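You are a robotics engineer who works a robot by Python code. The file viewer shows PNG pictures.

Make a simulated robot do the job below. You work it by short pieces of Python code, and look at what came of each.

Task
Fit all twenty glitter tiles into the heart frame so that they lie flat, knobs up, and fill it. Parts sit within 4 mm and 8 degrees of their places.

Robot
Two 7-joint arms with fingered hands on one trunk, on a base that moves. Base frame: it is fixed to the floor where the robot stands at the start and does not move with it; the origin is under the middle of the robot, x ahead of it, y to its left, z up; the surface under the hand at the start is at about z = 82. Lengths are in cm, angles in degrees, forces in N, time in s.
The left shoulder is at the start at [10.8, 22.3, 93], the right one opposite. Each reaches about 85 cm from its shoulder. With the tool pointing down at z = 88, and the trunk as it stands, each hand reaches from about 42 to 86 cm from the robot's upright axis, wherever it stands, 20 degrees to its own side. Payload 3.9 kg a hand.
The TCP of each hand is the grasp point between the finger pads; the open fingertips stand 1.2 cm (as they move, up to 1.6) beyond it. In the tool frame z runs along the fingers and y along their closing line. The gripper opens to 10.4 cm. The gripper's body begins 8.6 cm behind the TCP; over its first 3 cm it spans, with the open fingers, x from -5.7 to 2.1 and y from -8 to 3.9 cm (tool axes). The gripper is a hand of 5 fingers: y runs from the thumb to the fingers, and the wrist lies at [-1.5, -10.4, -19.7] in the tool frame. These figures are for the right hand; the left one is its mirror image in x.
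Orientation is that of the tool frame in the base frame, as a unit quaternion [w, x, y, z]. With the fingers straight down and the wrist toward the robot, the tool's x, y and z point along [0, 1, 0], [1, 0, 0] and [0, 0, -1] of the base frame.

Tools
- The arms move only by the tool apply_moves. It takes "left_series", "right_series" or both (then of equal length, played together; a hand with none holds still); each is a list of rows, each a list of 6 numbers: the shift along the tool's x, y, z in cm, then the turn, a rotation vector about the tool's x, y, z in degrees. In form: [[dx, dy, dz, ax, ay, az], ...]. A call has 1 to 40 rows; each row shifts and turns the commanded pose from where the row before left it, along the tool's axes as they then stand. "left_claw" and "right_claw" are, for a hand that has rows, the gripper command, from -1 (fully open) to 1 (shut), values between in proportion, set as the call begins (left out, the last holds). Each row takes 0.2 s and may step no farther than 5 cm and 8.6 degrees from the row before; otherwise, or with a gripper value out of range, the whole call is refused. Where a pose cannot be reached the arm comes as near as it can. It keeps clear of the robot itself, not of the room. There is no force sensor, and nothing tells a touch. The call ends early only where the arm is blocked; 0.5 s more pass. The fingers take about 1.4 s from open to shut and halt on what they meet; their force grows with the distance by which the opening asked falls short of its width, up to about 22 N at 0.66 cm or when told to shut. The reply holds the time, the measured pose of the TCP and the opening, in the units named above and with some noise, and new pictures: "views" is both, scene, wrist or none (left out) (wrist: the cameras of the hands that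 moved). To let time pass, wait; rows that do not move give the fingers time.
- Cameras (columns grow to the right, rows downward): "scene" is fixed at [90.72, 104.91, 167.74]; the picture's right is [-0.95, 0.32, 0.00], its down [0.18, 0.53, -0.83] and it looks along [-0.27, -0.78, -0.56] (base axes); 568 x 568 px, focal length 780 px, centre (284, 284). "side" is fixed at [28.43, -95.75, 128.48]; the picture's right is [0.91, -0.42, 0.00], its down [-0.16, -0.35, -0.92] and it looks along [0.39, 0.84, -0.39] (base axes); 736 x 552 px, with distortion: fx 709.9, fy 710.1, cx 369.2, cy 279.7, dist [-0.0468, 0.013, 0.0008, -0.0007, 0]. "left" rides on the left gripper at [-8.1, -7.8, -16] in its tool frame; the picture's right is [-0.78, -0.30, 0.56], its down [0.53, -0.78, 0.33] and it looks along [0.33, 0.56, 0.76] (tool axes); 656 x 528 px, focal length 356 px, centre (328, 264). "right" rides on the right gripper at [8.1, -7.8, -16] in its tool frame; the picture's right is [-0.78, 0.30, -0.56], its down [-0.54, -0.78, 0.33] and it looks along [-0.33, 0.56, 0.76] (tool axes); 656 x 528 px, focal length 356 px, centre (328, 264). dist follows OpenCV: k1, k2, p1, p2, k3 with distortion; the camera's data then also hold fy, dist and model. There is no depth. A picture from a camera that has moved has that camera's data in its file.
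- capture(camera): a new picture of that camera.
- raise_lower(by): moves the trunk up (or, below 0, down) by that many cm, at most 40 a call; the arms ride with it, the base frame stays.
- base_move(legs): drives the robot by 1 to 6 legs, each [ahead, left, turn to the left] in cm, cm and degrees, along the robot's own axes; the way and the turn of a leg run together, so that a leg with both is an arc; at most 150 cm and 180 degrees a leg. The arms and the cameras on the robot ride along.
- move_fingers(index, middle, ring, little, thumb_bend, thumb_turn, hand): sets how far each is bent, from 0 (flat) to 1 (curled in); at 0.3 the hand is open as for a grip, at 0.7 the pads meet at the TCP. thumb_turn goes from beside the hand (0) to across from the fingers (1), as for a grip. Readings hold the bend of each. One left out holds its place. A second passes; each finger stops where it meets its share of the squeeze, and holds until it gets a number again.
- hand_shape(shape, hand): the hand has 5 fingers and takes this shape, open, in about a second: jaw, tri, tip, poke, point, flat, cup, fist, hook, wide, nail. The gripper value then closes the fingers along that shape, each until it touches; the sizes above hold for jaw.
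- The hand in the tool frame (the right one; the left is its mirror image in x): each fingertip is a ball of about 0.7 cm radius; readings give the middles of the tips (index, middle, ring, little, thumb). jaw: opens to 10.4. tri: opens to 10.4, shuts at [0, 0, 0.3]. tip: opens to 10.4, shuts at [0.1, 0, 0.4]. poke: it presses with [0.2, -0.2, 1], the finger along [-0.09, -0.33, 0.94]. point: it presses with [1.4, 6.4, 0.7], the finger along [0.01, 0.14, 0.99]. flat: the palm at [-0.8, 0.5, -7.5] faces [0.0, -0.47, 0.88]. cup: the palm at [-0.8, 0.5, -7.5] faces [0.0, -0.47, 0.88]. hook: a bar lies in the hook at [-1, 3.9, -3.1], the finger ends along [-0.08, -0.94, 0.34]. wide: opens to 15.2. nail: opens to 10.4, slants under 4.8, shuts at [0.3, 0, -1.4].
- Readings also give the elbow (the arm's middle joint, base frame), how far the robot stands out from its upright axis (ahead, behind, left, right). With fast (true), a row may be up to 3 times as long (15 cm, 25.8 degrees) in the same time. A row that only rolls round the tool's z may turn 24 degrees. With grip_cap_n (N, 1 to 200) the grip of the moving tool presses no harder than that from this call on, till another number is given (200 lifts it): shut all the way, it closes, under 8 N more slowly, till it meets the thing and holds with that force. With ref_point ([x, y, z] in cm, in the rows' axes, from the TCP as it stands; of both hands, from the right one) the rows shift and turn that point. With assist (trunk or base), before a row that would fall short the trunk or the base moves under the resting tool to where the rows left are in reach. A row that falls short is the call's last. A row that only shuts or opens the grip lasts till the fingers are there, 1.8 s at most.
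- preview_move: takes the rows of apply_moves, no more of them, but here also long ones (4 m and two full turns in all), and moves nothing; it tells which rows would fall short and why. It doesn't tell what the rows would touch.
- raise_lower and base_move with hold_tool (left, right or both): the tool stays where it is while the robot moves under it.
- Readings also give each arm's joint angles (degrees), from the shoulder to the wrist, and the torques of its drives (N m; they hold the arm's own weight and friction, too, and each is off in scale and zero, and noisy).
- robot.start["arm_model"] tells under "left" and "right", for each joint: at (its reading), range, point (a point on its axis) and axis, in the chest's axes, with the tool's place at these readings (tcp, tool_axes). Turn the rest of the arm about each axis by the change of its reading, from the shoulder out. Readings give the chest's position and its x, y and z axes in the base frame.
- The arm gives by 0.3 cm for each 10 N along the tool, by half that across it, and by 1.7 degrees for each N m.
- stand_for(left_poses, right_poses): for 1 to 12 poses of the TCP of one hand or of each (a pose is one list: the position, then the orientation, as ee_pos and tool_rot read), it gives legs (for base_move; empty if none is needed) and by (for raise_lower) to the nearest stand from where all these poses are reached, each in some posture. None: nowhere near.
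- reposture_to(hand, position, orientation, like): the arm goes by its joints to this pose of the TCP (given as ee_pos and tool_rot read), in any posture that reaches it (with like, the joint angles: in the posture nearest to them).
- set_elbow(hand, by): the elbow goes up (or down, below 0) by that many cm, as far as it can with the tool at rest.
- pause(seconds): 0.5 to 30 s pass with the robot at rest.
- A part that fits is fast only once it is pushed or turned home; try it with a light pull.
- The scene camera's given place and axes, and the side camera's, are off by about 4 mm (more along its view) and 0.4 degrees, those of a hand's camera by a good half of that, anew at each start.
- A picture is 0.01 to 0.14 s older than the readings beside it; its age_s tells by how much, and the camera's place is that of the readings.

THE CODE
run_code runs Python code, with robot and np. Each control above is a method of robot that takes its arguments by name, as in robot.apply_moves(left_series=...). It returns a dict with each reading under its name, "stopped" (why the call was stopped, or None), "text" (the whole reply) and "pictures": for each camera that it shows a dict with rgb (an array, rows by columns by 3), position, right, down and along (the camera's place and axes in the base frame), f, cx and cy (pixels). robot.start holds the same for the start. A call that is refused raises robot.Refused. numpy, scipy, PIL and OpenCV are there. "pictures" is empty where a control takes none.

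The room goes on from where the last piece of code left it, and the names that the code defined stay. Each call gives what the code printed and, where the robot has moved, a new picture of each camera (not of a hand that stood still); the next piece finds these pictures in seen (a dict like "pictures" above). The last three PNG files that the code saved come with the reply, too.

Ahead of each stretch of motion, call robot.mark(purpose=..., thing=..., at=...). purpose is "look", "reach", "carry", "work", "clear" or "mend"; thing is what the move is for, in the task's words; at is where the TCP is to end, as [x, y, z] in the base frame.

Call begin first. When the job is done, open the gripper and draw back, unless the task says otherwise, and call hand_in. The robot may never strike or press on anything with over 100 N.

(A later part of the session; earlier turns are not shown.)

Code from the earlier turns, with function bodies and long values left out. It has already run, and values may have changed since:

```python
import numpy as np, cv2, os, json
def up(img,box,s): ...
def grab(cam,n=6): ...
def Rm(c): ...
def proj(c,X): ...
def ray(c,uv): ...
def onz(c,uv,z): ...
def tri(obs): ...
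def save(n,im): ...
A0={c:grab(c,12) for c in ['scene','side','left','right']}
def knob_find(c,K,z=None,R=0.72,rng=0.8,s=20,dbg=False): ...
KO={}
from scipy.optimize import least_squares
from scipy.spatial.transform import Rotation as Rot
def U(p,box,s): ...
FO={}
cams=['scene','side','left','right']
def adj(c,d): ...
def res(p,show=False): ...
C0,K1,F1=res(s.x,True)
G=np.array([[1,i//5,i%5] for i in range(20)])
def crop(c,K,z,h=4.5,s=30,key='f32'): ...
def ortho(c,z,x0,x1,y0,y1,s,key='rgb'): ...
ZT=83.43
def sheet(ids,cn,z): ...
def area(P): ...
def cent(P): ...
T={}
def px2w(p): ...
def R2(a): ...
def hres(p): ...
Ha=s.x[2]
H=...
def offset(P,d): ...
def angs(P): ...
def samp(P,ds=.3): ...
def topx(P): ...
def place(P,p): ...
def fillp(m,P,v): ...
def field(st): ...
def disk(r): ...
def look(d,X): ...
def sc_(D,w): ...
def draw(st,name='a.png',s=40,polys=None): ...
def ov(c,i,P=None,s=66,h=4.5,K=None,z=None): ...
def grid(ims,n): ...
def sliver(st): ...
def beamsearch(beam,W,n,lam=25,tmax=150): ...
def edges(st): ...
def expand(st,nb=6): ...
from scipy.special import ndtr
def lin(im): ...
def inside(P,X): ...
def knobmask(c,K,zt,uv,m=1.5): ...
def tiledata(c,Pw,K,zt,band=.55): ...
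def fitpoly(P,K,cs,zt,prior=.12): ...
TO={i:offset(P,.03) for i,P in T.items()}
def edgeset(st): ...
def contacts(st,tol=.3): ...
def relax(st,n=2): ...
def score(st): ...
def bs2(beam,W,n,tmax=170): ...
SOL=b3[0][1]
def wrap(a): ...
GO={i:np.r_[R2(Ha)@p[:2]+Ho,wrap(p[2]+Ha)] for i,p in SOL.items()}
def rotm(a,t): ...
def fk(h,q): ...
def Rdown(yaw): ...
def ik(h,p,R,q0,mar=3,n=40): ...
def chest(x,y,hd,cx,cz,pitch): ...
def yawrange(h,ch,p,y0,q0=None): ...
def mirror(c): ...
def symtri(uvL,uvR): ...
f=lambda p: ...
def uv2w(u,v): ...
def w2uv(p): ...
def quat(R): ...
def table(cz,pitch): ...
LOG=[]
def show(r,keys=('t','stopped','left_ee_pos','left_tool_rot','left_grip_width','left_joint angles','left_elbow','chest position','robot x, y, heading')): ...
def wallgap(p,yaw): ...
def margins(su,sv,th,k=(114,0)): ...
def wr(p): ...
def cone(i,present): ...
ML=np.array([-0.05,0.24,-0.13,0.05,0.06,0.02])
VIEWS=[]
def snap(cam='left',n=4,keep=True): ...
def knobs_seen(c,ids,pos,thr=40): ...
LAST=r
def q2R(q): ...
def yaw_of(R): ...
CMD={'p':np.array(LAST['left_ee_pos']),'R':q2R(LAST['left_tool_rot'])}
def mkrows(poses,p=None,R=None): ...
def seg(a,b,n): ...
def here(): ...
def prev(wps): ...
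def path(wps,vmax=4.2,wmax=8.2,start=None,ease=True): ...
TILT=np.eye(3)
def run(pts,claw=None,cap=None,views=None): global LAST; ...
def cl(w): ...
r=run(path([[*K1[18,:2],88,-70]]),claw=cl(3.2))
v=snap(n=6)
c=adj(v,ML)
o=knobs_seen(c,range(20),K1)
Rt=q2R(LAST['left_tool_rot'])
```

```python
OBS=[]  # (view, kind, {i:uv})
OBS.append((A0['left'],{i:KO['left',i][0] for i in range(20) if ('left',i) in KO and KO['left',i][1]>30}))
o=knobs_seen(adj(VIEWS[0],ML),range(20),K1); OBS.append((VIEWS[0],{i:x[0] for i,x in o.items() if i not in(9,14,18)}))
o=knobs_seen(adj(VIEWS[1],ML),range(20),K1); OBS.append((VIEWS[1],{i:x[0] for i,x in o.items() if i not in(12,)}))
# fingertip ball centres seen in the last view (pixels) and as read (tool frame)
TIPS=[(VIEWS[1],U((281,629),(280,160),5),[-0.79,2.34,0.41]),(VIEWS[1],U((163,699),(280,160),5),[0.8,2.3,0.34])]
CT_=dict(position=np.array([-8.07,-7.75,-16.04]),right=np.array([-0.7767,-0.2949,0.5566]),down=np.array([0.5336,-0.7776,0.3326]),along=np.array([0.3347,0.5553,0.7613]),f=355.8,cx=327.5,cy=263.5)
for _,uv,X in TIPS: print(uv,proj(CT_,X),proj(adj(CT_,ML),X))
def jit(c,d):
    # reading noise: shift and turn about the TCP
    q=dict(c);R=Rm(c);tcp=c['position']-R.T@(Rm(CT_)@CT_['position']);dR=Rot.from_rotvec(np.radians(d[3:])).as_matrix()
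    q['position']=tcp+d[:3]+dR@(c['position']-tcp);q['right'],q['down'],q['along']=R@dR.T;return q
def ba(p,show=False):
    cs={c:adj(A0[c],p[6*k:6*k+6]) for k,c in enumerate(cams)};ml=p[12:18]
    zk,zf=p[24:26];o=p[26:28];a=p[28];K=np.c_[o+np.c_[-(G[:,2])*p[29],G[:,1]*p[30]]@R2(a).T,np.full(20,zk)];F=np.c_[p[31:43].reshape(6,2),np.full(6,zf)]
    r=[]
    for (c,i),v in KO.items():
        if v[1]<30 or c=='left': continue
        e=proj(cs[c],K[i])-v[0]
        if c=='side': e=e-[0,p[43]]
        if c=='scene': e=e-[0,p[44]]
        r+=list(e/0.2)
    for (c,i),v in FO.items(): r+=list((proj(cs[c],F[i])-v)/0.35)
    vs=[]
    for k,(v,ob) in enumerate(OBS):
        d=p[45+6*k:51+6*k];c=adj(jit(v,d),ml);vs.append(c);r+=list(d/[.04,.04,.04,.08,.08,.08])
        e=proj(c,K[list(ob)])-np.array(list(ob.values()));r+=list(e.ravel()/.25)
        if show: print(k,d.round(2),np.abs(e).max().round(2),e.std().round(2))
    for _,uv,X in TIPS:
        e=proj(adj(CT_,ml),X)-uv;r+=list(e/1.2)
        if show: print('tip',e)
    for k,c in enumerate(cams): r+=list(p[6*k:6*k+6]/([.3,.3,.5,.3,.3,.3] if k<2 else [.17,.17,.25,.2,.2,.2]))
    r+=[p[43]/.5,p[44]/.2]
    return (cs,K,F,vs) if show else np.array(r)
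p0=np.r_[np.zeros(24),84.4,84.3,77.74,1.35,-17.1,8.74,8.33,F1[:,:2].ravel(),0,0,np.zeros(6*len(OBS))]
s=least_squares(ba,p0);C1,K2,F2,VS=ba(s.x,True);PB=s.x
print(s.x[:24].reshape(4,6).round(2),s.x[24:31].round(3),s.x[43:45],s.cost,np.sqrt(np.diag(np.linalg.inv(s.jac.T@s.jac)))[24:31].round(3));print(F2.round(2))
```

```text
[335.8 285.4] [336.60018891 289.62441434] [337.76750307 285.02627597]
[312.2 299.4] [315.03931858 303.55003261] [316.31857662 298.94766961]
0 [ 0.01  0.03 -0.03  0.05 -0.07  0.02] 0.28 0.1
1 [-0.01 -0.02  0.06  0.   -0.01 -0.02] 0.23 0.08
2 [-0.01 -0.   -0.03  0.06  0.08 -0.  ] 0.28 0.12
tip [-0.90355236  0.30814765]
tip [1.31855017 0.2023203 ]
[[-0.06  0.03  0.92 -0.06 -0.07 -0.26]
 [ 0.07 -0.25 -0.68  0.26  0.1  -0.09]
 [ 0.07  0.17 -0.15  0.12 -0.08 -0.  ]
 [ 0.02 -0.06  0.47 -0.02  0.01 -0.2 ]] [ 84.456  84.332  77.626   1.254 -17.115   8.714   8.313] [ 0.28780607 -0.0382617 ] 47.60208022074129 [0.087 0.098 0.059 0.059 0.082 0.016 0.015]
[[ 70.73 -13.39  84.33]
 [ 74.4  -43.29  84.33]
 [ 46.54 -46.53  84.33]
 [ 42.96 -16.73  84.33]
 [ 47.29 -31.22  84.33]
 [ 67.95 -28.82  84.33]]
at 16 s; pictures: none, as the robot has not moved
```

```python
ML=PB[12:18].copy(); K1=K2.copy(); F1=F2.copy(); C0=C1
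def handmask(c):
    im=c['f32']; g=im.mean(2); ref=np.percentile(g,80)
    green=(im[...,1]>im[...,0]*1.04)&(im[...,1]>im[...,2]*1.2)
    m=np.zeros(g.shape,np.uint8)
    cv2.fillPoly(m,[np.array([(0,338),(198,190),(243,192),(256,235),(250,262),(240,280),(268,296),(300,335),(316,380),(312,412),(285,423),(205,388),(160,470),(118,528),(0,528)])],1)
    zone=np.zeros_like(m); cv2.fillPoly(zone,[np.array([(230,185),(320,205),(375,280),(400,470),(330,470),(220,400)])],1)
    dark=(im.max(2)<.55*ref)&((im.max(2)-im.min(2))<.16*ref)
    d=((green|dark)&(zone>0)).astype(np.uint8); d=cv2.morphologyEx(d,cv2.MORPH_OPEN,disk(2)); d=cv2.morphologyEx(d|m,cv2.MORPH_CLOSE,disk(3))
    n,lab=cv2.connectedComponents(d); d=(lab==lab[450,50]).astype(np.uint8)
    inv=1-d;n,lab,stt,_=cv2.connectedComponentsWithStats(inv)
    for k in range(1,n):
        if stt[k,4]<120: d[lab==k]=1
    return cv2.dilate(d,disk(3))
for c in VS: c['occ']=handmask(c)
vis=np.hstack([np.where(c['occ'][...,None]>0,c['f32']*.5+[0,0,120],c['f32']) for c in VS[1:]]); save('c.png',vis)
def addv(P,k,X): return np.insert(P,k,X,0)
def nearest(P,X): return np.linalg.norm(P-X,axis=1).argmin()
def w_of(c,p,i): return onz(c,U(p,(280,160),5),ZT)[:2]-K1[i,:2]
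ZT=83.47
T[19]=np.array([w_of(VS[2],p,19) for p in[(1018,867),(1508,835),(1528,857),(1528,1414),(1390,1380),(950,1147),(934,1090)]])[::-1]
T[14]=np.array([w_of(VS[2],p,14) for p in[(1218,46),(1748,183),(1779,216),(1501,503),(1057,537),(1036,452),(1080,240)]])[::-1]
print(area(T[19]),area(T[14]))
def place_inv(X,p): return (X-p[:2])@R2(p[2])
for i in[12,2,15,4,10,3,1,6,0,5]: print(i,place(T[i],SOL[i]).round(2).tolist())
print(H.round(2).tolist())
```

```text
20.21415577341473 26.619624805967597
12 [[10.23, 8.58], [8.43, 10.66], [4.27, 8.29], [4.08, 5.28], [5.63, 4.04]]
2 [[7.88, 11.2], [5.61, 12.24], [3.01, 12.49], [0.64, 11.86], [0.8, 11.38], [4.26, 8.35], [8.38, 10.68]]
15 [[-2.7, 6.16], [-0.13, 6.22], [0.84, 11.4], [0.39, 11.8], [-1.89, 10.08], [-4.23, 7.72]]
4 [[6.05, -2.1], [5.17, -1.98], [2.04, -6.13], [5.47, -7.68], [8.13, -5.16]]
10 [[3.48, 0.08], [5.38, 4.14], [3.95, 5.34], [1.19, 5.07], [-0.23, 1.36], [0.35, 0.18]]
3 [[1.69, -6.53], [-2.77, -6.54], [-4.06, -7.85], [-1.47, -10.52], [0.34, -11.69]]
1 [[2.16, -5.83], [5.09, -1.98], [3.49, 0.06], [0.36, 0.12], [-0.53, -1.74]]
6 [[10.42, 2.27], [10.94, 4.56], [10.79, 7.02], [10.11, 8.36], [5.79, 4.12], [9.74, 1.22]]
0 [[5.91, -1.96], [8.14, -4.97], [10.88, -5.45], [10.92, -4.34], [10.35, -2.0], [8.73, 0.06]]
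5 [[-0.07, 6.21], [1.22, 5.13], [4.03, 5.37], [4.17, 8.35], [0.87, 11.26]]
[[8.93, 0.0], [10.36, 2.14], [11.0, 4.53], [10.81, 7.09], [9.66, 9.42], [7.87, 11.24], [5.54, 12.3], [3.02, 12.5], [0.56, 11.89], [-1.56, 10.43], [-12.0, 0.0], [-1.56, -10.43], [0.56, -11.89], [3.02, -12.5], [5.54, -12.3], [7.87, -11.24], [9.66, -9.42], [10.81, -7.09], [11.0, -4.53], [10.36, -2.14]]
at 16 s; pictures: c.png
```

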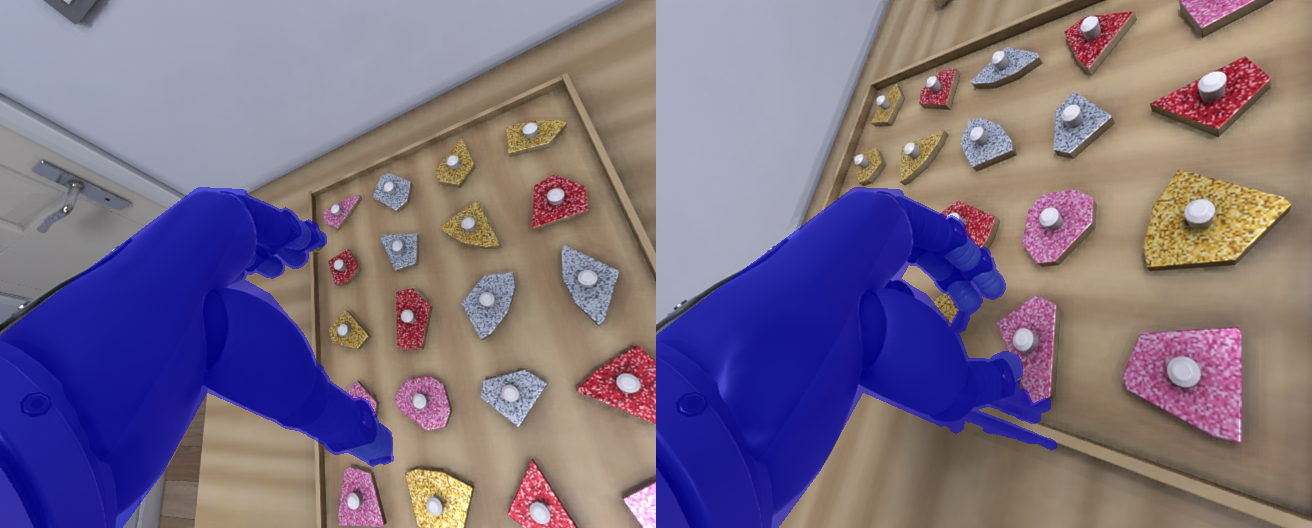

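```python
T[12]=addv(T[12],1,place_inv(np.array([9.6,9.4]),SOL[12]))
def fitz(i,cs):
    K=K1[i];P=T[i];D=[(c,tiledata(c,P+K[:2],K,ZT)) for c in cs];D=[d for d in D if d[1] is not None]
    def r(p):
        Q=p[:P.size].reshape(-1,2);out=[((Q-P)/.15).ravel()]
        for k,(c,(uv,f,si,so)) in enumerate(D):
            q=proj(c,np.c_[Q+K[:2],np.full(len(Q),p[-1])]);out.append((ndtr(inside(q,uv).min(1)/.85)-f)/(np.hypot(si,so)+.05)/1.5)
        return np.concatenate(out)
    s=least_squares(r,np.r_[P.ravel(),ZT],loss='soft_l1',f_scale=1.5);return s.x[-1]
print([(i,fitz(i,VS+[C0['scene']]).round(3)) for i in[1,2,3,7,8,9,13,14,18,19]])
c=VS[2];bb=(380,0)
def height(top,bot,z):
    X=onz(c,top,z);zs=np.arange(81,86,.005);e=[np.linalg.norm(proj(c,[X[0],X[1],zz])-bot) for zz in zs];return zs[np.argmin(e)]-z,min(e)
print(height(U((1094,770),bb,6),U((1098,821),bb,6),ZT),height(U((997,170),bb,6),U((1000,223),bb,6),ZT),height(U((314,410),bb,6),U((332,456),bb,6),ZT))
# knob 9: axis points
for dz,rad in[(0,.6),(.95,.72),(1.2,.42)]:
    pass
im=up(c['f32'],(530,60,590,115),16)
a=np.radians(np.arange(0,360,10))
for dz,rad in[(0,.6),(.95,.71),(1.2,.42)]:
    q=(proj(c,np.c_[K1[9,0]+rad*np.cos(a),K1[9,1]+rad*np.sin(a),ZT+dz+0*a])-[530,60]+.5)*16-.5
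    for x in q: cv2.circle(im,(int(x[0]),int(x[1])),2,(0,255,0),-1)
save('a.png',im)
```

```text
[(1, np.float64(83.379)), (2, np.float64(83.408)), (3, np.float64(83.413)), (7, np.float64(83.42)), (8, np.float64(83.414)), (9, np.float64(83.419)), (13, np.float64(83.427)), (14, np.float64(83.397)), (18, np.float64(83.428)), (19, np.float64(83.406))]
(np.float64(-0.8150000000015041), np.float64(0.0015286345177553267)) (np.float64(-0.7050000000016041), np.float64(0.38071182773457196)) (np.float64(-0.8000000000015177), np.float64(0.32073690776537483))
at 16 s; pictures: a.png
```

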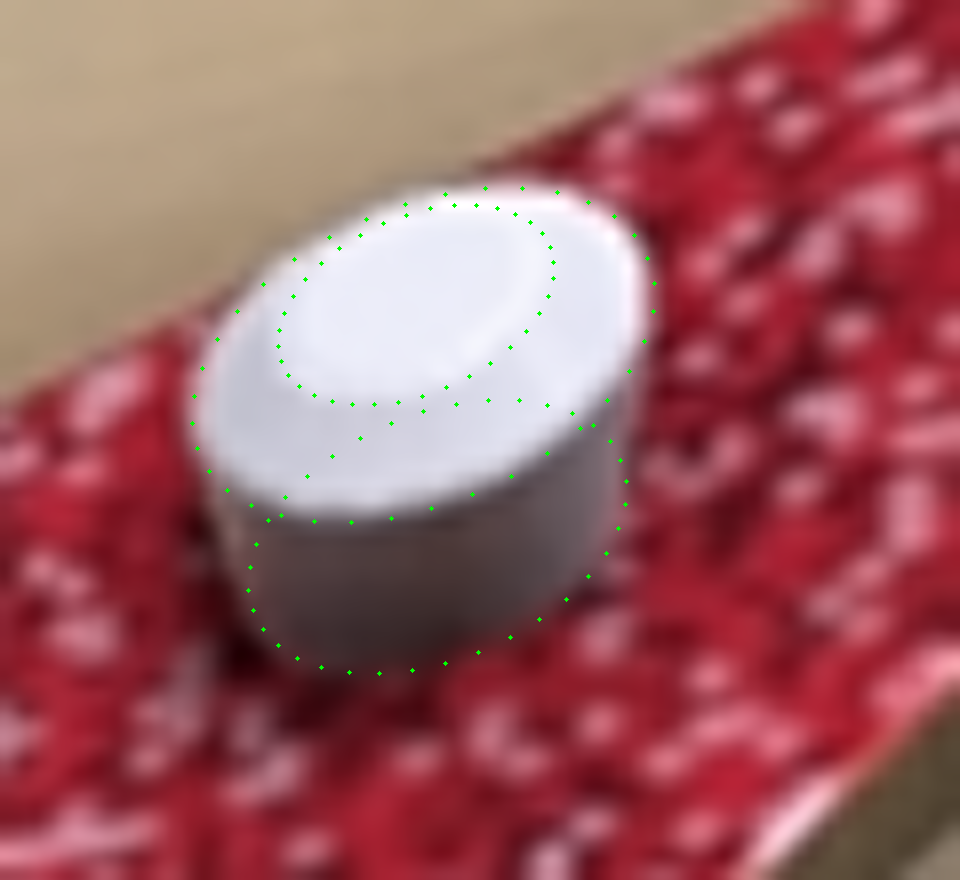

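```python
ZT=83.42
from scipy.optimize import linprog
TV={i:list(VS)+[C0['scene'],C0['right']] for i in range(20)}
def refit(ids):
    for i in ids:
        Q,sg,ns=fitpoly(T[i],K1[i],TV[i],ZT,.1); Q,sg,ns=fitpoly(Q,K1[i],TV[i],ZT,.1); T[i]=Q
        print(i,round(area(Q),2),cent(Q).round(2),end=' | ')
    print('\nsum',sum(area(P) for P in T.values()))
refit(range(20))
H=H*(8.714/8.738)
def evengap(st,n=4,verbose=True):
    global TO
    TO={i:offset(P,.03) for i,P in T.items()}; st=dict(st);ids=list(st);ix={i:k for k,i in enumerate(ids)}
    for it in range(n):
        cs=contacts(st);J=np.zeros((2*len(cs),3*len(ids)+2));r=np.zeros(2*len(cs));W=np.zeros(2*len(cs))
        for k,(a,b,X0,X1,N,g,_,_) in enumerate(cs):
            for j,X in enumerate((X0,X1)):
                r[2*k+j]=g[j]+(.06 if a>=0 else .03);W[2*k+j]=min(1,np.linalg.norm(X1-X0)/2.5);J[2*k+j,-1 if a<0 else -2]=-1
                for o,sg in((a,-1),(b,1)):
                    if o>=0: v=X-st[o][:2];J[2*k+j,3*ix[o]:3*ix[o]+3]=sg*np.array([N[0],N[1],N[1]*v[0]-N[0]*v[1]])
        J2=J[:,:-1].copy();J2[:,-1]+=J[:,-1]
        dp=-np.linalg.lstsq(J2*W[:,None],r*W,rcond=None)[0]
        for i in ids: st[i]=st[i]+dp[3*ix[i]:3*ix[i]+3]*[1,1,57.3]
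    e=(J2@dp+r)*W
    if verbose: print('gap',dp[-1],'rms',e.std(),'worst',[(int(cs[k//2][0]),int(cs[k//2][1]),e[k].round(2)) for k in np.argsort(-np.abs(e))[:8]])
    return st
SOL=evengap(SOL); draw(SOL)
```

```text
0 16.05 [ 0.03 -0.01] | 1 19.53 [ 0.02 -0.  ] | 2 17.81 [ 0.03 -0.01] | 3 17.7 [-0.   -0.01] | 4 18.6 [ 0. -0.] | 5 17.46 [0.03 0.  ] | 6 19.31 [0.01 0.01] | 7 21.08 [ 0.02 -0.01] | 8 15.24 [0.01 0.  ] | 9 15.46 [-0.02  0.01] | 10 20.68 [0.02 0.  ] | 11 17.13 [ 0.03 -0.  ] | 12 21.67 [-0.01  0.03] | 13 21.08 [0.01 0.01] | 14 26.75 [0.02 0.01] | 15 15.81 [ 0.02 -0.01] | 16 15.28 [ 0. -0.] | 17 15.97 [-0.02 -0.01] | 18 18.33 [ 0.01 -0.  ] | 19 20.36 [-0.    0.01] | 
sum 371.31152221202706
gap 0.05114915279372745 rms 0.030957539370309158 worst [(0, 7, np.float64(0.11)), (17, 18, np.float64(0.11)), (0, 7, np.float64(-0.11)), (17, 18, np.float64(-0.1)), (-1, 0, np.float64(0.09)), (-1, 0, np.float64(-0.08)), (13, 17, np.float64(0.06)), (-1, 14, np.float64(-0.06))]
at 16 s; pictures: a.png
```

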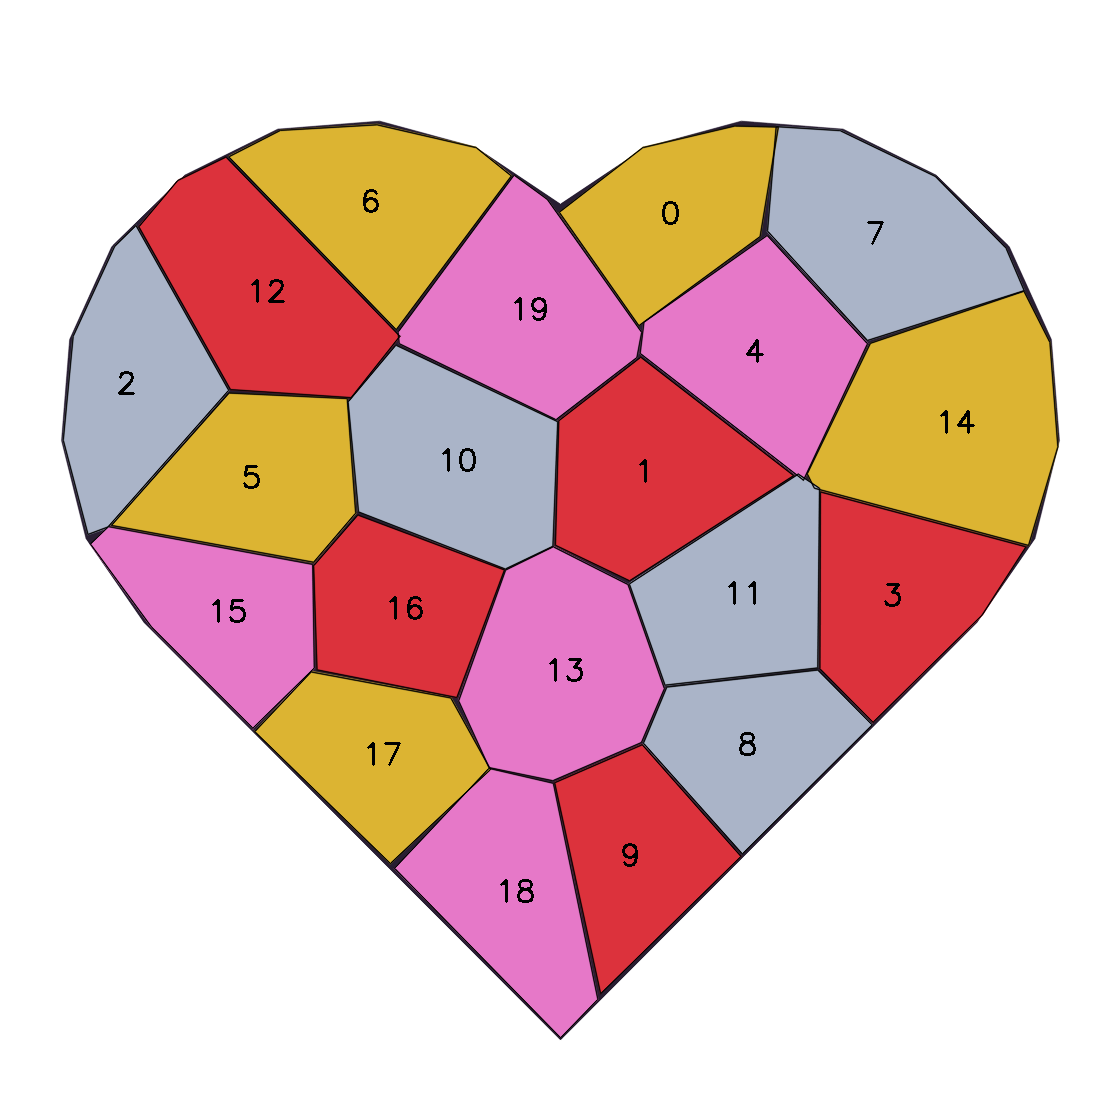

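```python
def resync():
    # take the measured pose as the estimate of the commanded position
    CMD['p']=np.array(LAST['left_ee_pos'],float)
resync()
YK=0.1; ZG=84.66
def grasp_xy(K,yaw): return K[:2]-YK*np.array([np.cos(np.radians(yaw)),np.sin(np.radians(yaw))])
g=grasp_xy(K1[18],-70)
robot.mark(purpose='reach',thing='pink glitter tile for the tip',at=[*map(float,g),ZG])
r=run([np.r_[g,86.3,-70],np.r_[g,85.2,-70],np.r_[g,ZG,-70]])
v=snap(n=3); c=adj(v,ML); Rt=q2R(r['left_tool_rot'])
k=knob_find(c,K1[18]); print(k[2]-K1[18],(k[2]-r['left_ee_pos'])@Rt,r['left_fingertips'])
save('a.png',up(v['f32'],(250,220,450,420),5))
```

```text
t 17.5 pos [59.83, 32.97, 84.71] err [-0.12  0.09  0.05] [-0.   0.1  0. ] w 3.28 elb [30.08, 31.11, 107.57] q [115, 129, -102, 51, 113, -87, -93] 
[-0.09310938  0.14522997  0.        ] [0.04009285 0.05881794 0.25412957] [[-0.79, 2.34, 0.41], [0.8, 2.3, 0.34], [2.4, -0.69, -5.49], [3.68, -0.81, -6.19], [-0.06, -2.38, 0.27]]
at 17 s; pictures: scene, left, side, a.png
```

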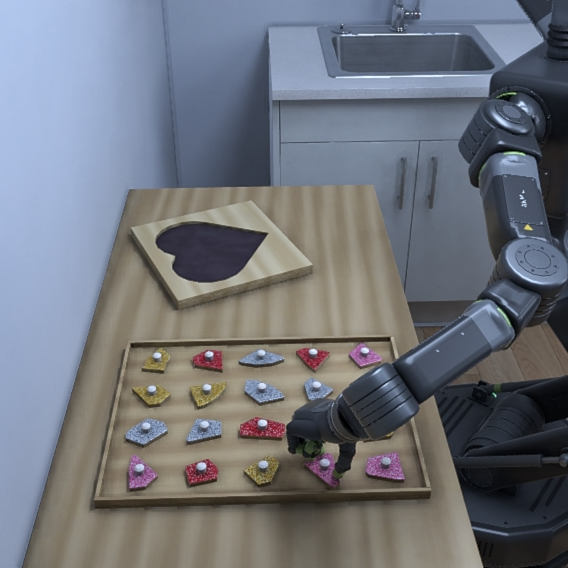

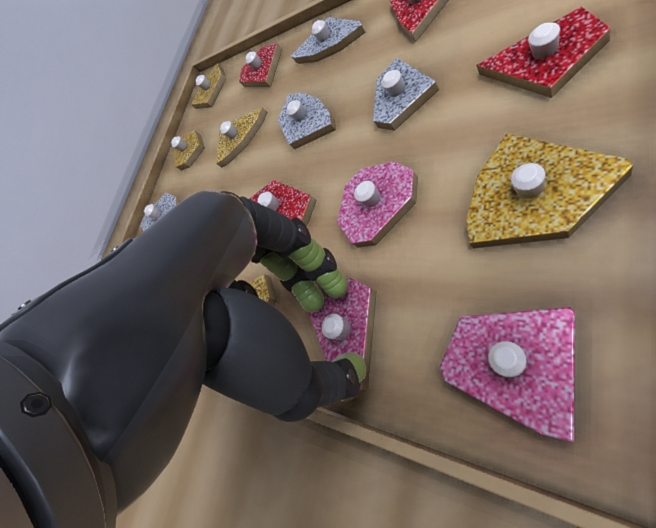

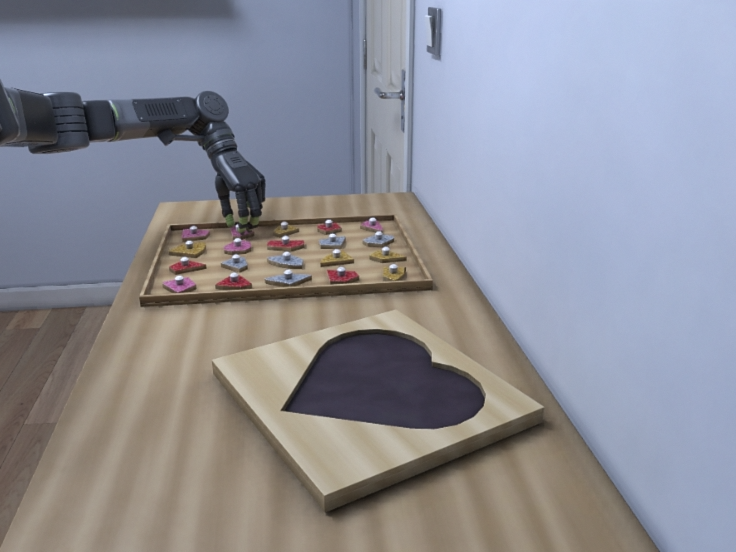

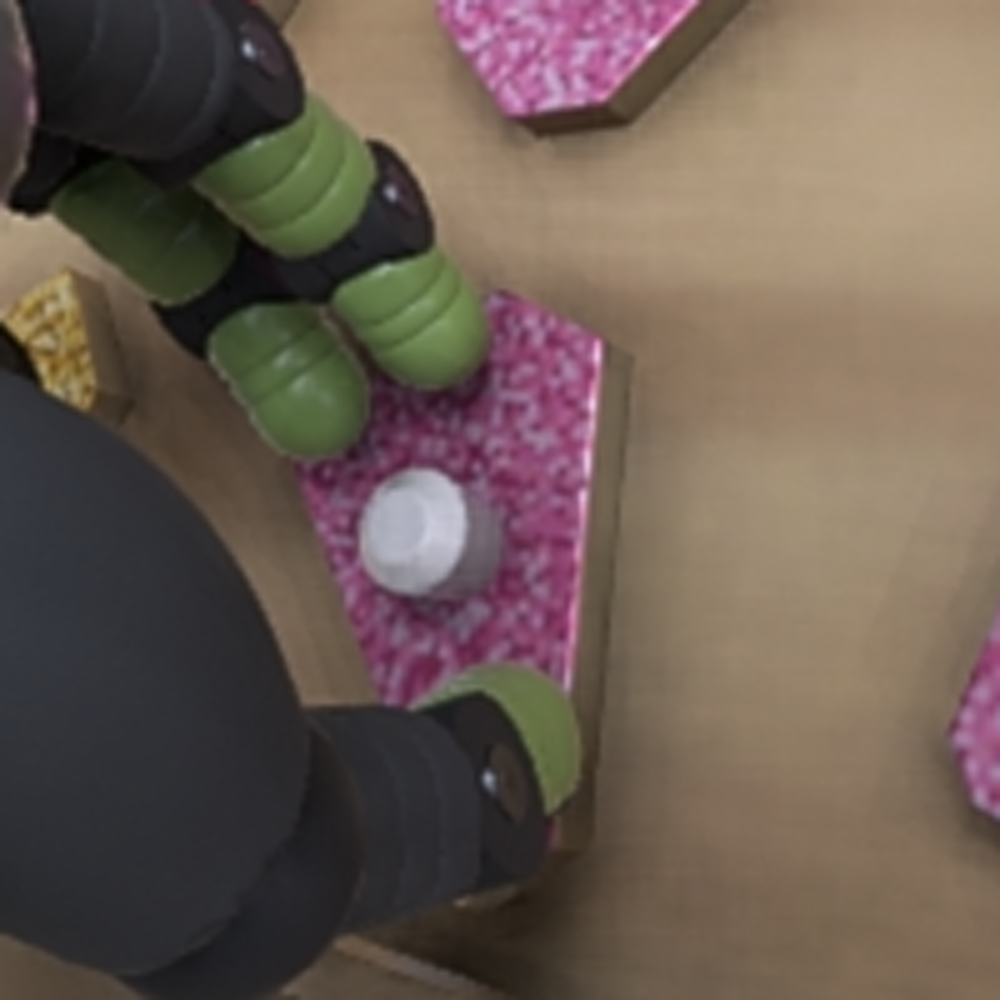

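```python
INTRAY=set(range(20))
def tcp_of(c):
    ct=adj(CT_,ML); R=Rm(c).T@Rm(ct); return c['position']-R@ct['position'],R
def loc_tray(v,skip=()):
    c=adj(v,ML); c['occ']=handmask(c); ob={}
    for i,x in knobs_seen(c,sorted(INTRAY-set(skip)),K1,50).items():
        u=x[0].round().astype(int)
        if 14<u[0]<642 and 14<u[1]<514 and not c['occ'][u[1]-9:u[1]+10,u[0]-9:u[0]+10].any(): ob[i]=x[0]
    if not ob: return c,None
    uv=np.array(list(ob.values()))
    s=least_squares(lambda d:np.r_[(proj(jit(c,d),K1[list(ob)])-uv).ravel()/.15,d/[.1,.1,.08,.1,.1,.1]],np.zeros(6),loss='soft_l1')
    return jit(c,s.x),(s.x.round(2),len(ob),(s.fun[:-6].std()*.15).round(2))
c,info=loc_tray(v); print(info,tcp_of(c)[0].round(2),CMD['p'].round(2))
for i in INTRAY: TV[i].append(c)
robot.mark(purpose='reach',thing='pink glitter tile for the tip',at=[*map(float,g),ZG])
r=run([here()],claw=1,cap=4); print(r['left_fingertips'],r['left_bend'])
v=snap(n=3); save('a.png',up(v['f32'],(250,220,450,420),5))
```

```text
(array([-0.01, -0.09,  0.16,  0.05, -0.08, -0.04]), 12, np.float64(0.16)) [59.86 32.86 84.6 ] [59.95 32.88 84.66]
t 19.2 pos [59.83, 32.99, 84.72] err [-0.12  0.11  0.06] [-0.   0.1  0. ] w 0.7 elb [30.36, 30.63, 107.24] q [115, 129, -102, 51, 113, -87, -93] 
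[[-0.94, 0.91, 0.39], [0.86, 1.15, 0.45], [2.5, -0.61, -5.71], [3.55, -0.86, -6.33], [-0.04, -1.07, 0.3]] [0.69, 0.66, 0.96, 0.97, 0.67, 1.0]
at 19 s; pictures: scene, left, side, a.png
```

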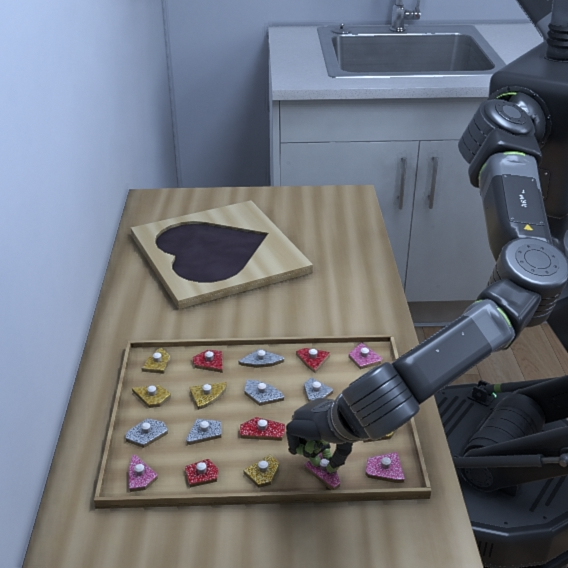

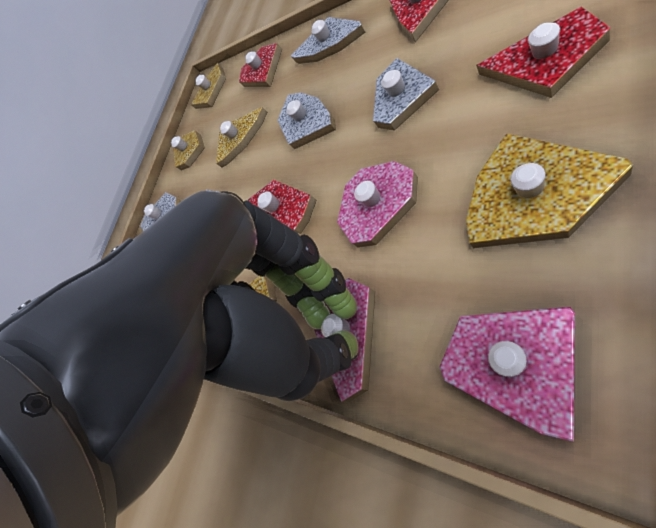

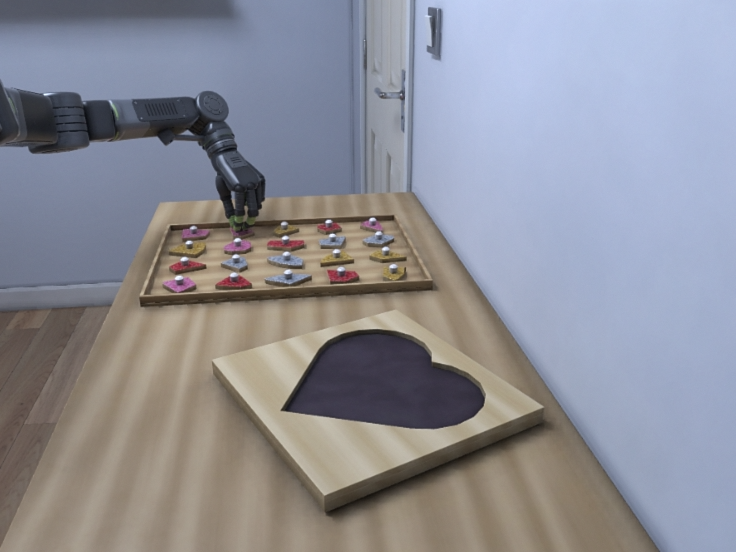

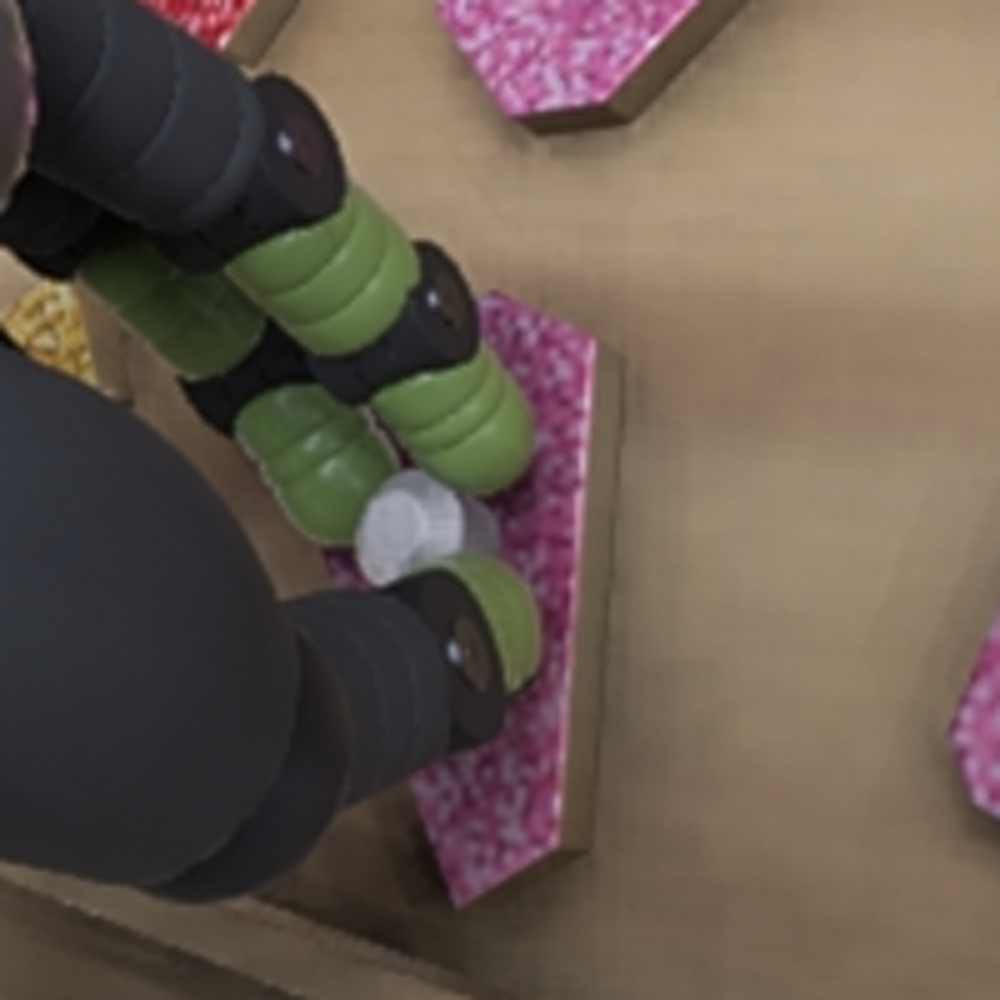

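```python
Ho=np.array([59.185,-29.91]); ZF=84.33
def goal(i): p=SOL[i]; return np.r_[R2(Ha)@p[:2]+Ho,wrap(p[2]+Ha)]
INTRAY.discard(18)
def carry_path(dst,zc=89.6):
    a=here(); d=np.array(dst,float); L=np.linalg.norm(d[:2]-a[:2])
    f1=min(.3,5/L); f2=1-min(.3,5/L); mix=lambda f,z:np.r_[a[:2]+(d[:2]-a[:2])*f,z,a[3]+(d[3]-a[3])*f]
    up_=[np.r_[a[:2],a[2]+.8,a[3]],np.r_[a[:2],a[2]+2.4,a[3]]]
    return up_+path([mix(f1,zc),mix(f2,zc),d],start=up_[-1])
gl=goal(18); y1=-70+gl[2]; tgt=grasp_xy(gl,y1)+R2(Ha)@[.3,0]
robot.mark(purpose='carry',thing='pink glitter tile for the tip',at=[*map(float,grasp_xy(gl,y1)),85.6])
r=run(carry_path([*tgt,87.0,y1])); print(r['left_fingertips'])
v=snap(n=4); save('a.png',up(v['f32'],(250,220,450,420),5))
```

```text
t 24.1 pos [50.94, -29.75, 86.97] err [-0.11 -0.02 -0.03] [-0.4  0.  -0.2] w 0.65 elb [49.38, -8.47, 117.01] q [99, 42, -113, 95, 78, -104, 156] 
[[-0.84, 0.81, 0.42], [0.86, 1.15, 0.45], [2.51, -0.45, -6.29], [3.73, -0.74, -6.71], [0.05, -1.09, 0.33]]
at 24 s; pictures: scene, left, side, a.png
```

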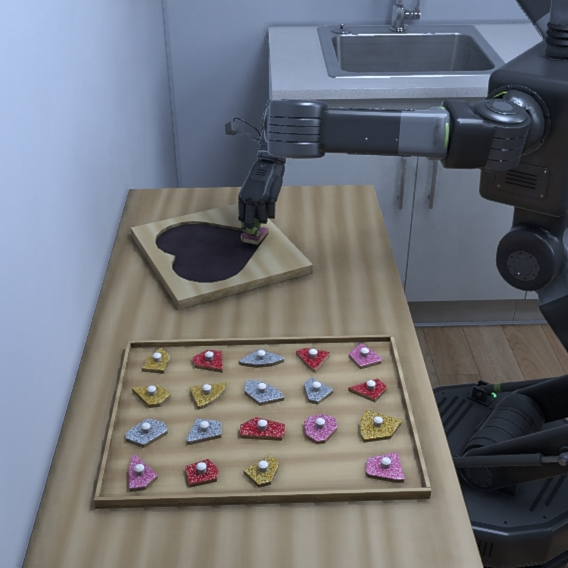

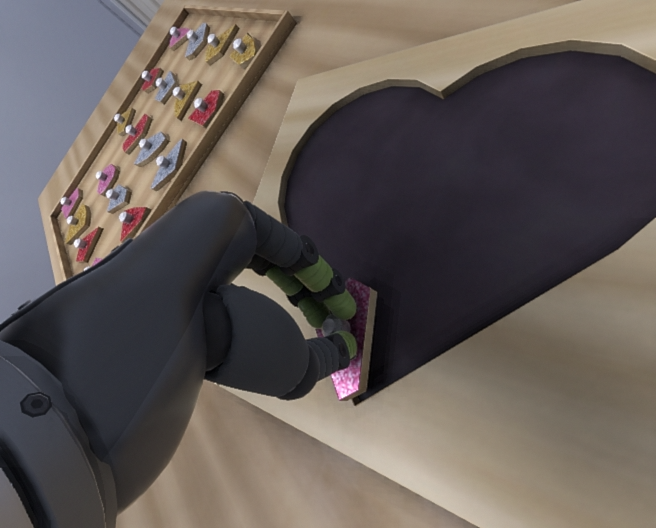

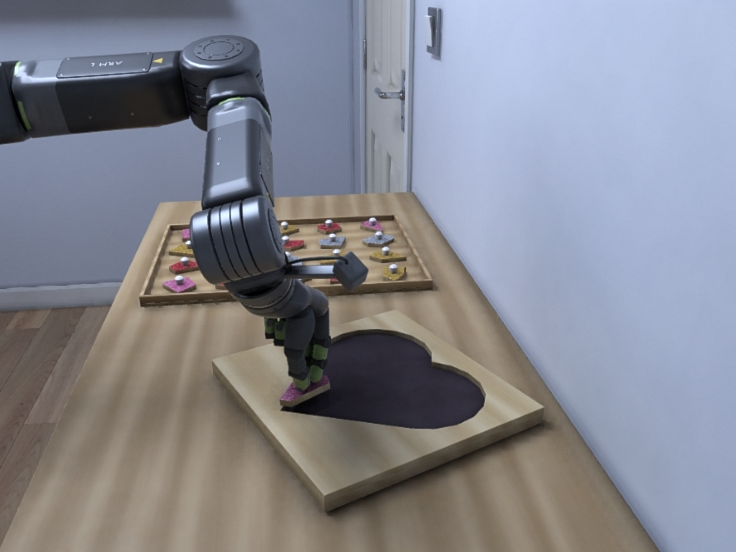

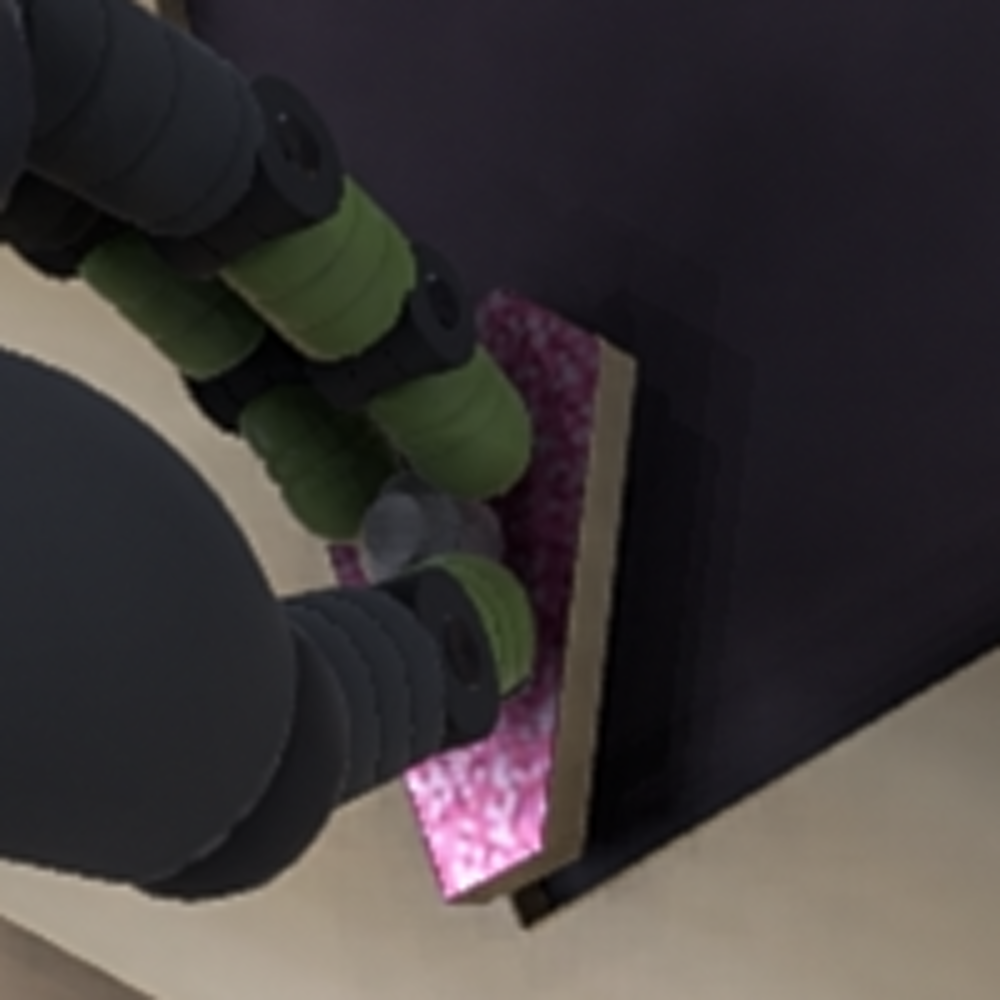

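```python
from scipy.ndimage import gaussian_filter1d
def edge_meas(c,A,B,half=3.5,grp=9,sign=0,occ=None,thr=3.,trim=3):
    a,b=proj(c,np.array([A,B]))
    if min((A-c['position'])@c['along'],(B-c['position'])@c['along'])<3: return []
    L=np.linalg.norm(b-a)
    if L<2*trim+3: return []
    u=(b-a)/L;n=np.array([u[1],-u[0]]);Hh_,Ww=c['f32'].shape[:2]
    m=max(1,int(round((L-2*trim)/grp)));ed=np.linspace(trim,L-trim,m+1);off=np.arange(-half-2,half+2.01,.25);out=[]
    for k in range(m):
        t=np.linspace(ed[k],ed[k+1],grp);X=(a+t[:,None,None]*u+off[None,:,None]*n).astype(np.float32)
        if X.min()<1 or X[...,0].max()>Ww-2 or X[...,1].max()>Hh_-2: continue
        if occ is not None and occ[X[...,1].round().astype(int),X[...,0].round().astype(int)].any(): continue
        pr=cv2.remap(c['f32'],X[...,0],X[...,1],cv2.INTER_CUBIC).mean(0)
        d=gaussian_filter1d(pr,2.,axis=0,order=1,mode='nearest')*4
        g=np.linalg.norm(d,axis=1)/1.73 if sign==0 else sign*d.mean(1)
        j=np.argmax((g*np.exp(-(off/half)**2*.7))[8:-8])+8
        while 2<j<len(g)-3 and g[j+1]>g[j]: j+=1
        while 2<j<len(g)-3 and g[j-1]>g[j]: j-=1
        if g[j]<thr or abs(off[j])>half: continue
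        lo,hi=max(0,j-4),min(len(g),j+5);w=np.clip(g[lo:hi]-.5*g[j],0,None);o=(w*off[lo:hi]).sum()/w.sum()
        out.append((a+t.mean()*u+o*n,g[j]))
    return out
def linedist(c,A,B,uv):
    a=proj(c,A);b=proj(c,B);u=b-a;u/=np.linalg.norm(u,axis=-1,keepdims=True)
    if 'dist' in c:
        d0=ray(c,uv);nn=np.cross(A-c['position'],B-c['position']);nn/=np.linalg.norm(nn,axis=-1,keepdims=True)
        return -(d0*nn).sum(-1)*c['f']
    return (uv-a)[...,0]*u[...,1]-(uv-a)[...,1]*u[...,0]
def tileR(p): return Rot.from_rotvec(np.radians([p[3],p[4],0])).as_matrix()@rotm([0,0,1],np.radians(p[5]))
def tile3(P,p,dz=0): return np.c_[P,np.full(len(P),dz)]@tileR(p).T+p[:3]
def prism_mask(c,i,p,m=None,grow=2,knob=True,body=True):
    m=np.zeros(c['f32'].shape[:2],np.uint8) if m is None else m
    a=np.radians(np.arange(0,360,20));ring=np.c_[np.cos(a),np.sin(a)]
    sets=([np.vstack([tile3(T[i],p),tile3(T[i],p,-.8)])] if body else [])+([np.vstack([tile3(ring*.64,p),tile3(ring*.74,p,1.),tile3(ring*.46,p,1.27)])] if knob else [])
    for X in sets:
        if ((X-c['position'])@c['along']).min()<3: continue
        h=cv2.convexHull(np.round(proj(c,X)*16).astype(np.int32));cv2.fillConvexPoly(m,h,1,cv2.LINE_8,4)
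        if grow: cv2.polylines(m,[h],True,1,2*grow,cv2.LINE_8,4)
    return m
# hand outline in its own camera, by fingertip readings
def handmask2(c,tips):
    m=np.zeros((528,656),np.uint8);ct=adj(CT_,ML);f=lambda X:tuple(proj(ct,X).round().astype(int).tolist())
    cv2.fillPoly(m,[np.array([(0,338),(188,195),(205,189),(243,192),(256,210),(250,262),(240,280),(262,290),(205,388),(160,470),(118,528),(0,528)])],1)
    it,mt,th=[np.array(tips[k],float) for k in(0,1,4)];op=np.clip((it[1]-.9)/1.44,0,1.3)
    mix=lambda a,b:(np.array(a)*(1-op)+np.array(b)*op).round().astype(np.int32)
    cv2.fillPoly(m,[mix([(240,192),(285,222),(308,233),(318,250),(335,268),(345,275),(346,291),(357,303),(350,318),(333,316),(325,329),(311,327),(296,304),(262,275),(245,268)],[(240,192),(280,209),(298,215),(309,232),(324,246),(332,251),(337,270),(348,283),(342,298),(325,296),(321,311),(305,311),(290,289),(260,262),(245,268)])],1)
    cv2.fillPoly(m,[mix([(232,281),(262,291),(290,313),(306,340),(326,336),(342,330),(355,337),(358,352),(349,366),(320,381),(300,398),(280,400),(205,383)],[(232,281),(258,292),(290,320),(311,362),(332,361),(349,352),(362,358),(366,373),(357,396),(322,406),(300,420),(280,421),(205,383)])],1)
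    return cv2.dilate(m,disk(3))
v18=v; c=adj(v,ML); c['occ']=handmask2(c,LAST['left_fingertips'])
tcp,Rt=tcp_of(c); p18=np.r_[tcp+Rt@[0,.08,1.2],0,0,gl[2]]
c['occ']=prism_mask(c,18,p18,c['occ'].copy(),grow=4)
FR=np.array([[13.45,15.04],[13.45,-15.04],[-14.53,-15.04],[-14.53,15.04]])
def frame_edges(c,Hs,FRs,o,a,zf,zfl,floor=True):
    W=lambda P,z:np.c_[P@R2(a).T+o,np.full(len(P),z)];E=[]
    X=W(Hs,zf);Y=W(Hs,zfl);n=len(Hs)
    for k in range(n):
        A,B=X[k],X[(k+1)%n];nin=np.array([-(B-A)[1],(B-A)[0],0]);nin/=np.linalg.norm(nin)
        far=nin@(c['position']-A)/np.linalg.norm(c['position']-A)
        E.append(('rim',k,A,B,far))
        if floor:E.append(('flo',k,Y[k],Y[(k+1)%n],far))
    X=W(FRs,zf)
    for k in range(4): E.append(('out',k,X[k],X[(k+1)%4],0))
    return E
def hfull(Hh_): return np.vstack([Hh_,(Hh_*[1,-1])[-2:0:-1]])
print(np.abs(hfull(H[:11])-H).max())
FV=[(c,.35),(C0['side'],.25),(dict(C0['right'],occ=handmask(dict(f32=C0['right']['f32'][:,::-1].copy()))[:,::-1].copy()),.25),(C0['scene'],.3)]
m=np.zeros((568,568),np.uint8);cv2.fillPoly(m,[np.array([(243,275),(262,240),(300,210),(330,200),(330,330),(243,330)])],1);FV[3]=(dict(C0['scene'],occ=m),.3)
def fit_frame(FV,H,FR,Ho,Ha,ZF,ZFL,n=3):
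    d0=np.zeros((len(FV),7))
    for it in range(n):
        M=[]
        for (c0,sg),d in zip(FV,d0):
            c=jit(c0,d[:6]) if c0['f']<400 else c0;mm=[]
            for j,(kind,k,A,B,far) in enumerate(frame_edges(c,H,FR,Ho,Ha,ZF,ZFL)):
                wpx=0
                if kind!='out':
                    A2=A.copy();A2[2]=ZFL if kind=='rim' else ZF;wpx=abs(linedist(c,A,B,proj(c,A2)))
                    if kind=='flo' and (far<0 or wpx<3.2):continue
                    if kind=='rim' and far>0 and .5<wpx<3.2:continue
                hf=(5 if it==0 else 2.) if c['f']<400 else 1.6
                if wpx>0 and far>0: hf=min(hf,max(1.5,wpx*.5))
                mm+=[(j,uv,g) for uv,g in edge_meas(c,A,B,half=hf,occ=c0.get('occ'))]
            M.append(mm)
        def unpack(p): return hfull(np.c_[p[:11],np.r_[0,p[11:20],0]]),np.array([[p[20],p[22]],[p[20],-p[22]],[p[21],-p[22]],[p[21],p[22]]]),p[23:25],p[25],p[26],p[27]
        def r(p):
            q=unpack(p);out=[[(p[10]-p0[10])*100]]
            for k,((c0,sg),mm) in enumerate(zip(FV,M)):
                d=p[28+7*k:35+7*k];c=jit(c0,d[:6]) if c0['f']<400 else c0
                E=frame_edges(c,*q);A=np.array([E[j][2] for j,_,_ in mm]);B=np.array([E[j][3] for j,_,_ in mm]);uv=np.array([x[1] for x in mm])
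                isr=np.array([E[j][0]!='out' for j,_,_ in mm])
                out+=[(linedist(c,A,B,uv)-d[6]*isr)/sg*np.where(isr,1,.6),d/[.1,.1,.1,.1,.1,.1,.15]]
            return np.concatenate(out)
        p0=np.r_[H[:11,0],H[1:10,1],FR[0,0],FR[2,0],FR[0,1],Ho,Ha,ZF,ZFL,d0.ravel()]
        s=least_squares(r,p0,loss='soft_l1');H,FR,Ho,Ha,ZF,ZFL=unpack(s.x);d0=s.x[28:].reshape(-1,7)
        print([len(m) for m in M],s.fun.std().round(2),Ho.round(3),round(Ha,2),round(ZF,3),round(ZFL,3),area(H).round(2))
    print(d0.round(2));return H,FR,Ho,Ha,ZF,ZFL,d0,M
o=fit_frame(FV,H,FR,Ho,Ha,ZF,83.65);print(o[0][:11].round(2),np.linalg.norm(np.diff(o[0][:11],axis=0),axis=1).round(2),o[1])
im=cv2.resize(np.where(c['occ'][...,None]>0,c['f32']*.6+[0,0,60],c['f32']).astype(np.float32),None,fx=2.5,fy=2.5,interpolation=cv2.INTER_CUBIC)
for j,uv,g in o[7][0]: cv2.circle(im,tuple(((uv+.5)*2.5-.5).round().astype(int).tolist()),2,(0,255,0),-1)
save('a.png',im)
```

```text
0.0
[182, 128, 59, 39] 0.61 [ 59.172 -29.868] 6.86 84.35 83.621 384.42
[189, 132, 63, 39] 0.56 [ 59.176 -29.87 ] 6.85 84.349 83.615 384.69
[190, 133, 62, 39] 0.58 [ 59.177 -29.869] 6.85 84.349 83.614 384.49
[[-0.07  0.14  0.17  0.    0.   -0.    0.06]
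 [ 0.    0.   -0.   -0.   -0.    0.    0.09]
 [-0.02  0.05  0.07  0.   -0.03  0.01  0.12]
 [ 0.    0.    0.    0.    0.    0.    0.17]]
[[  8.9    0.  ]
 [ 10.35   2.09]
 [ 11.     4.57]
 [ 10.78   7.12]
 [  9.7    9.46]
 [  8.88  10.27]
 [  6.12  12.29]
 [  2.99  12.52]
 [  0.55  11.9 ]
 [ -1.54  10.45]
 [-11.97   0.  ]] [ 2.54  2.56  2.56  2.58  1.15  3.42  3.14  2.52  2.54 14.76] [[ 13.53828629  15.03233361]
 [ 13.53828629 -15.03233361]
 [-14.54318217 -15.03233361]
 [-14.54318217  15.03233361]]
at 24 s; pictures: a.png
```

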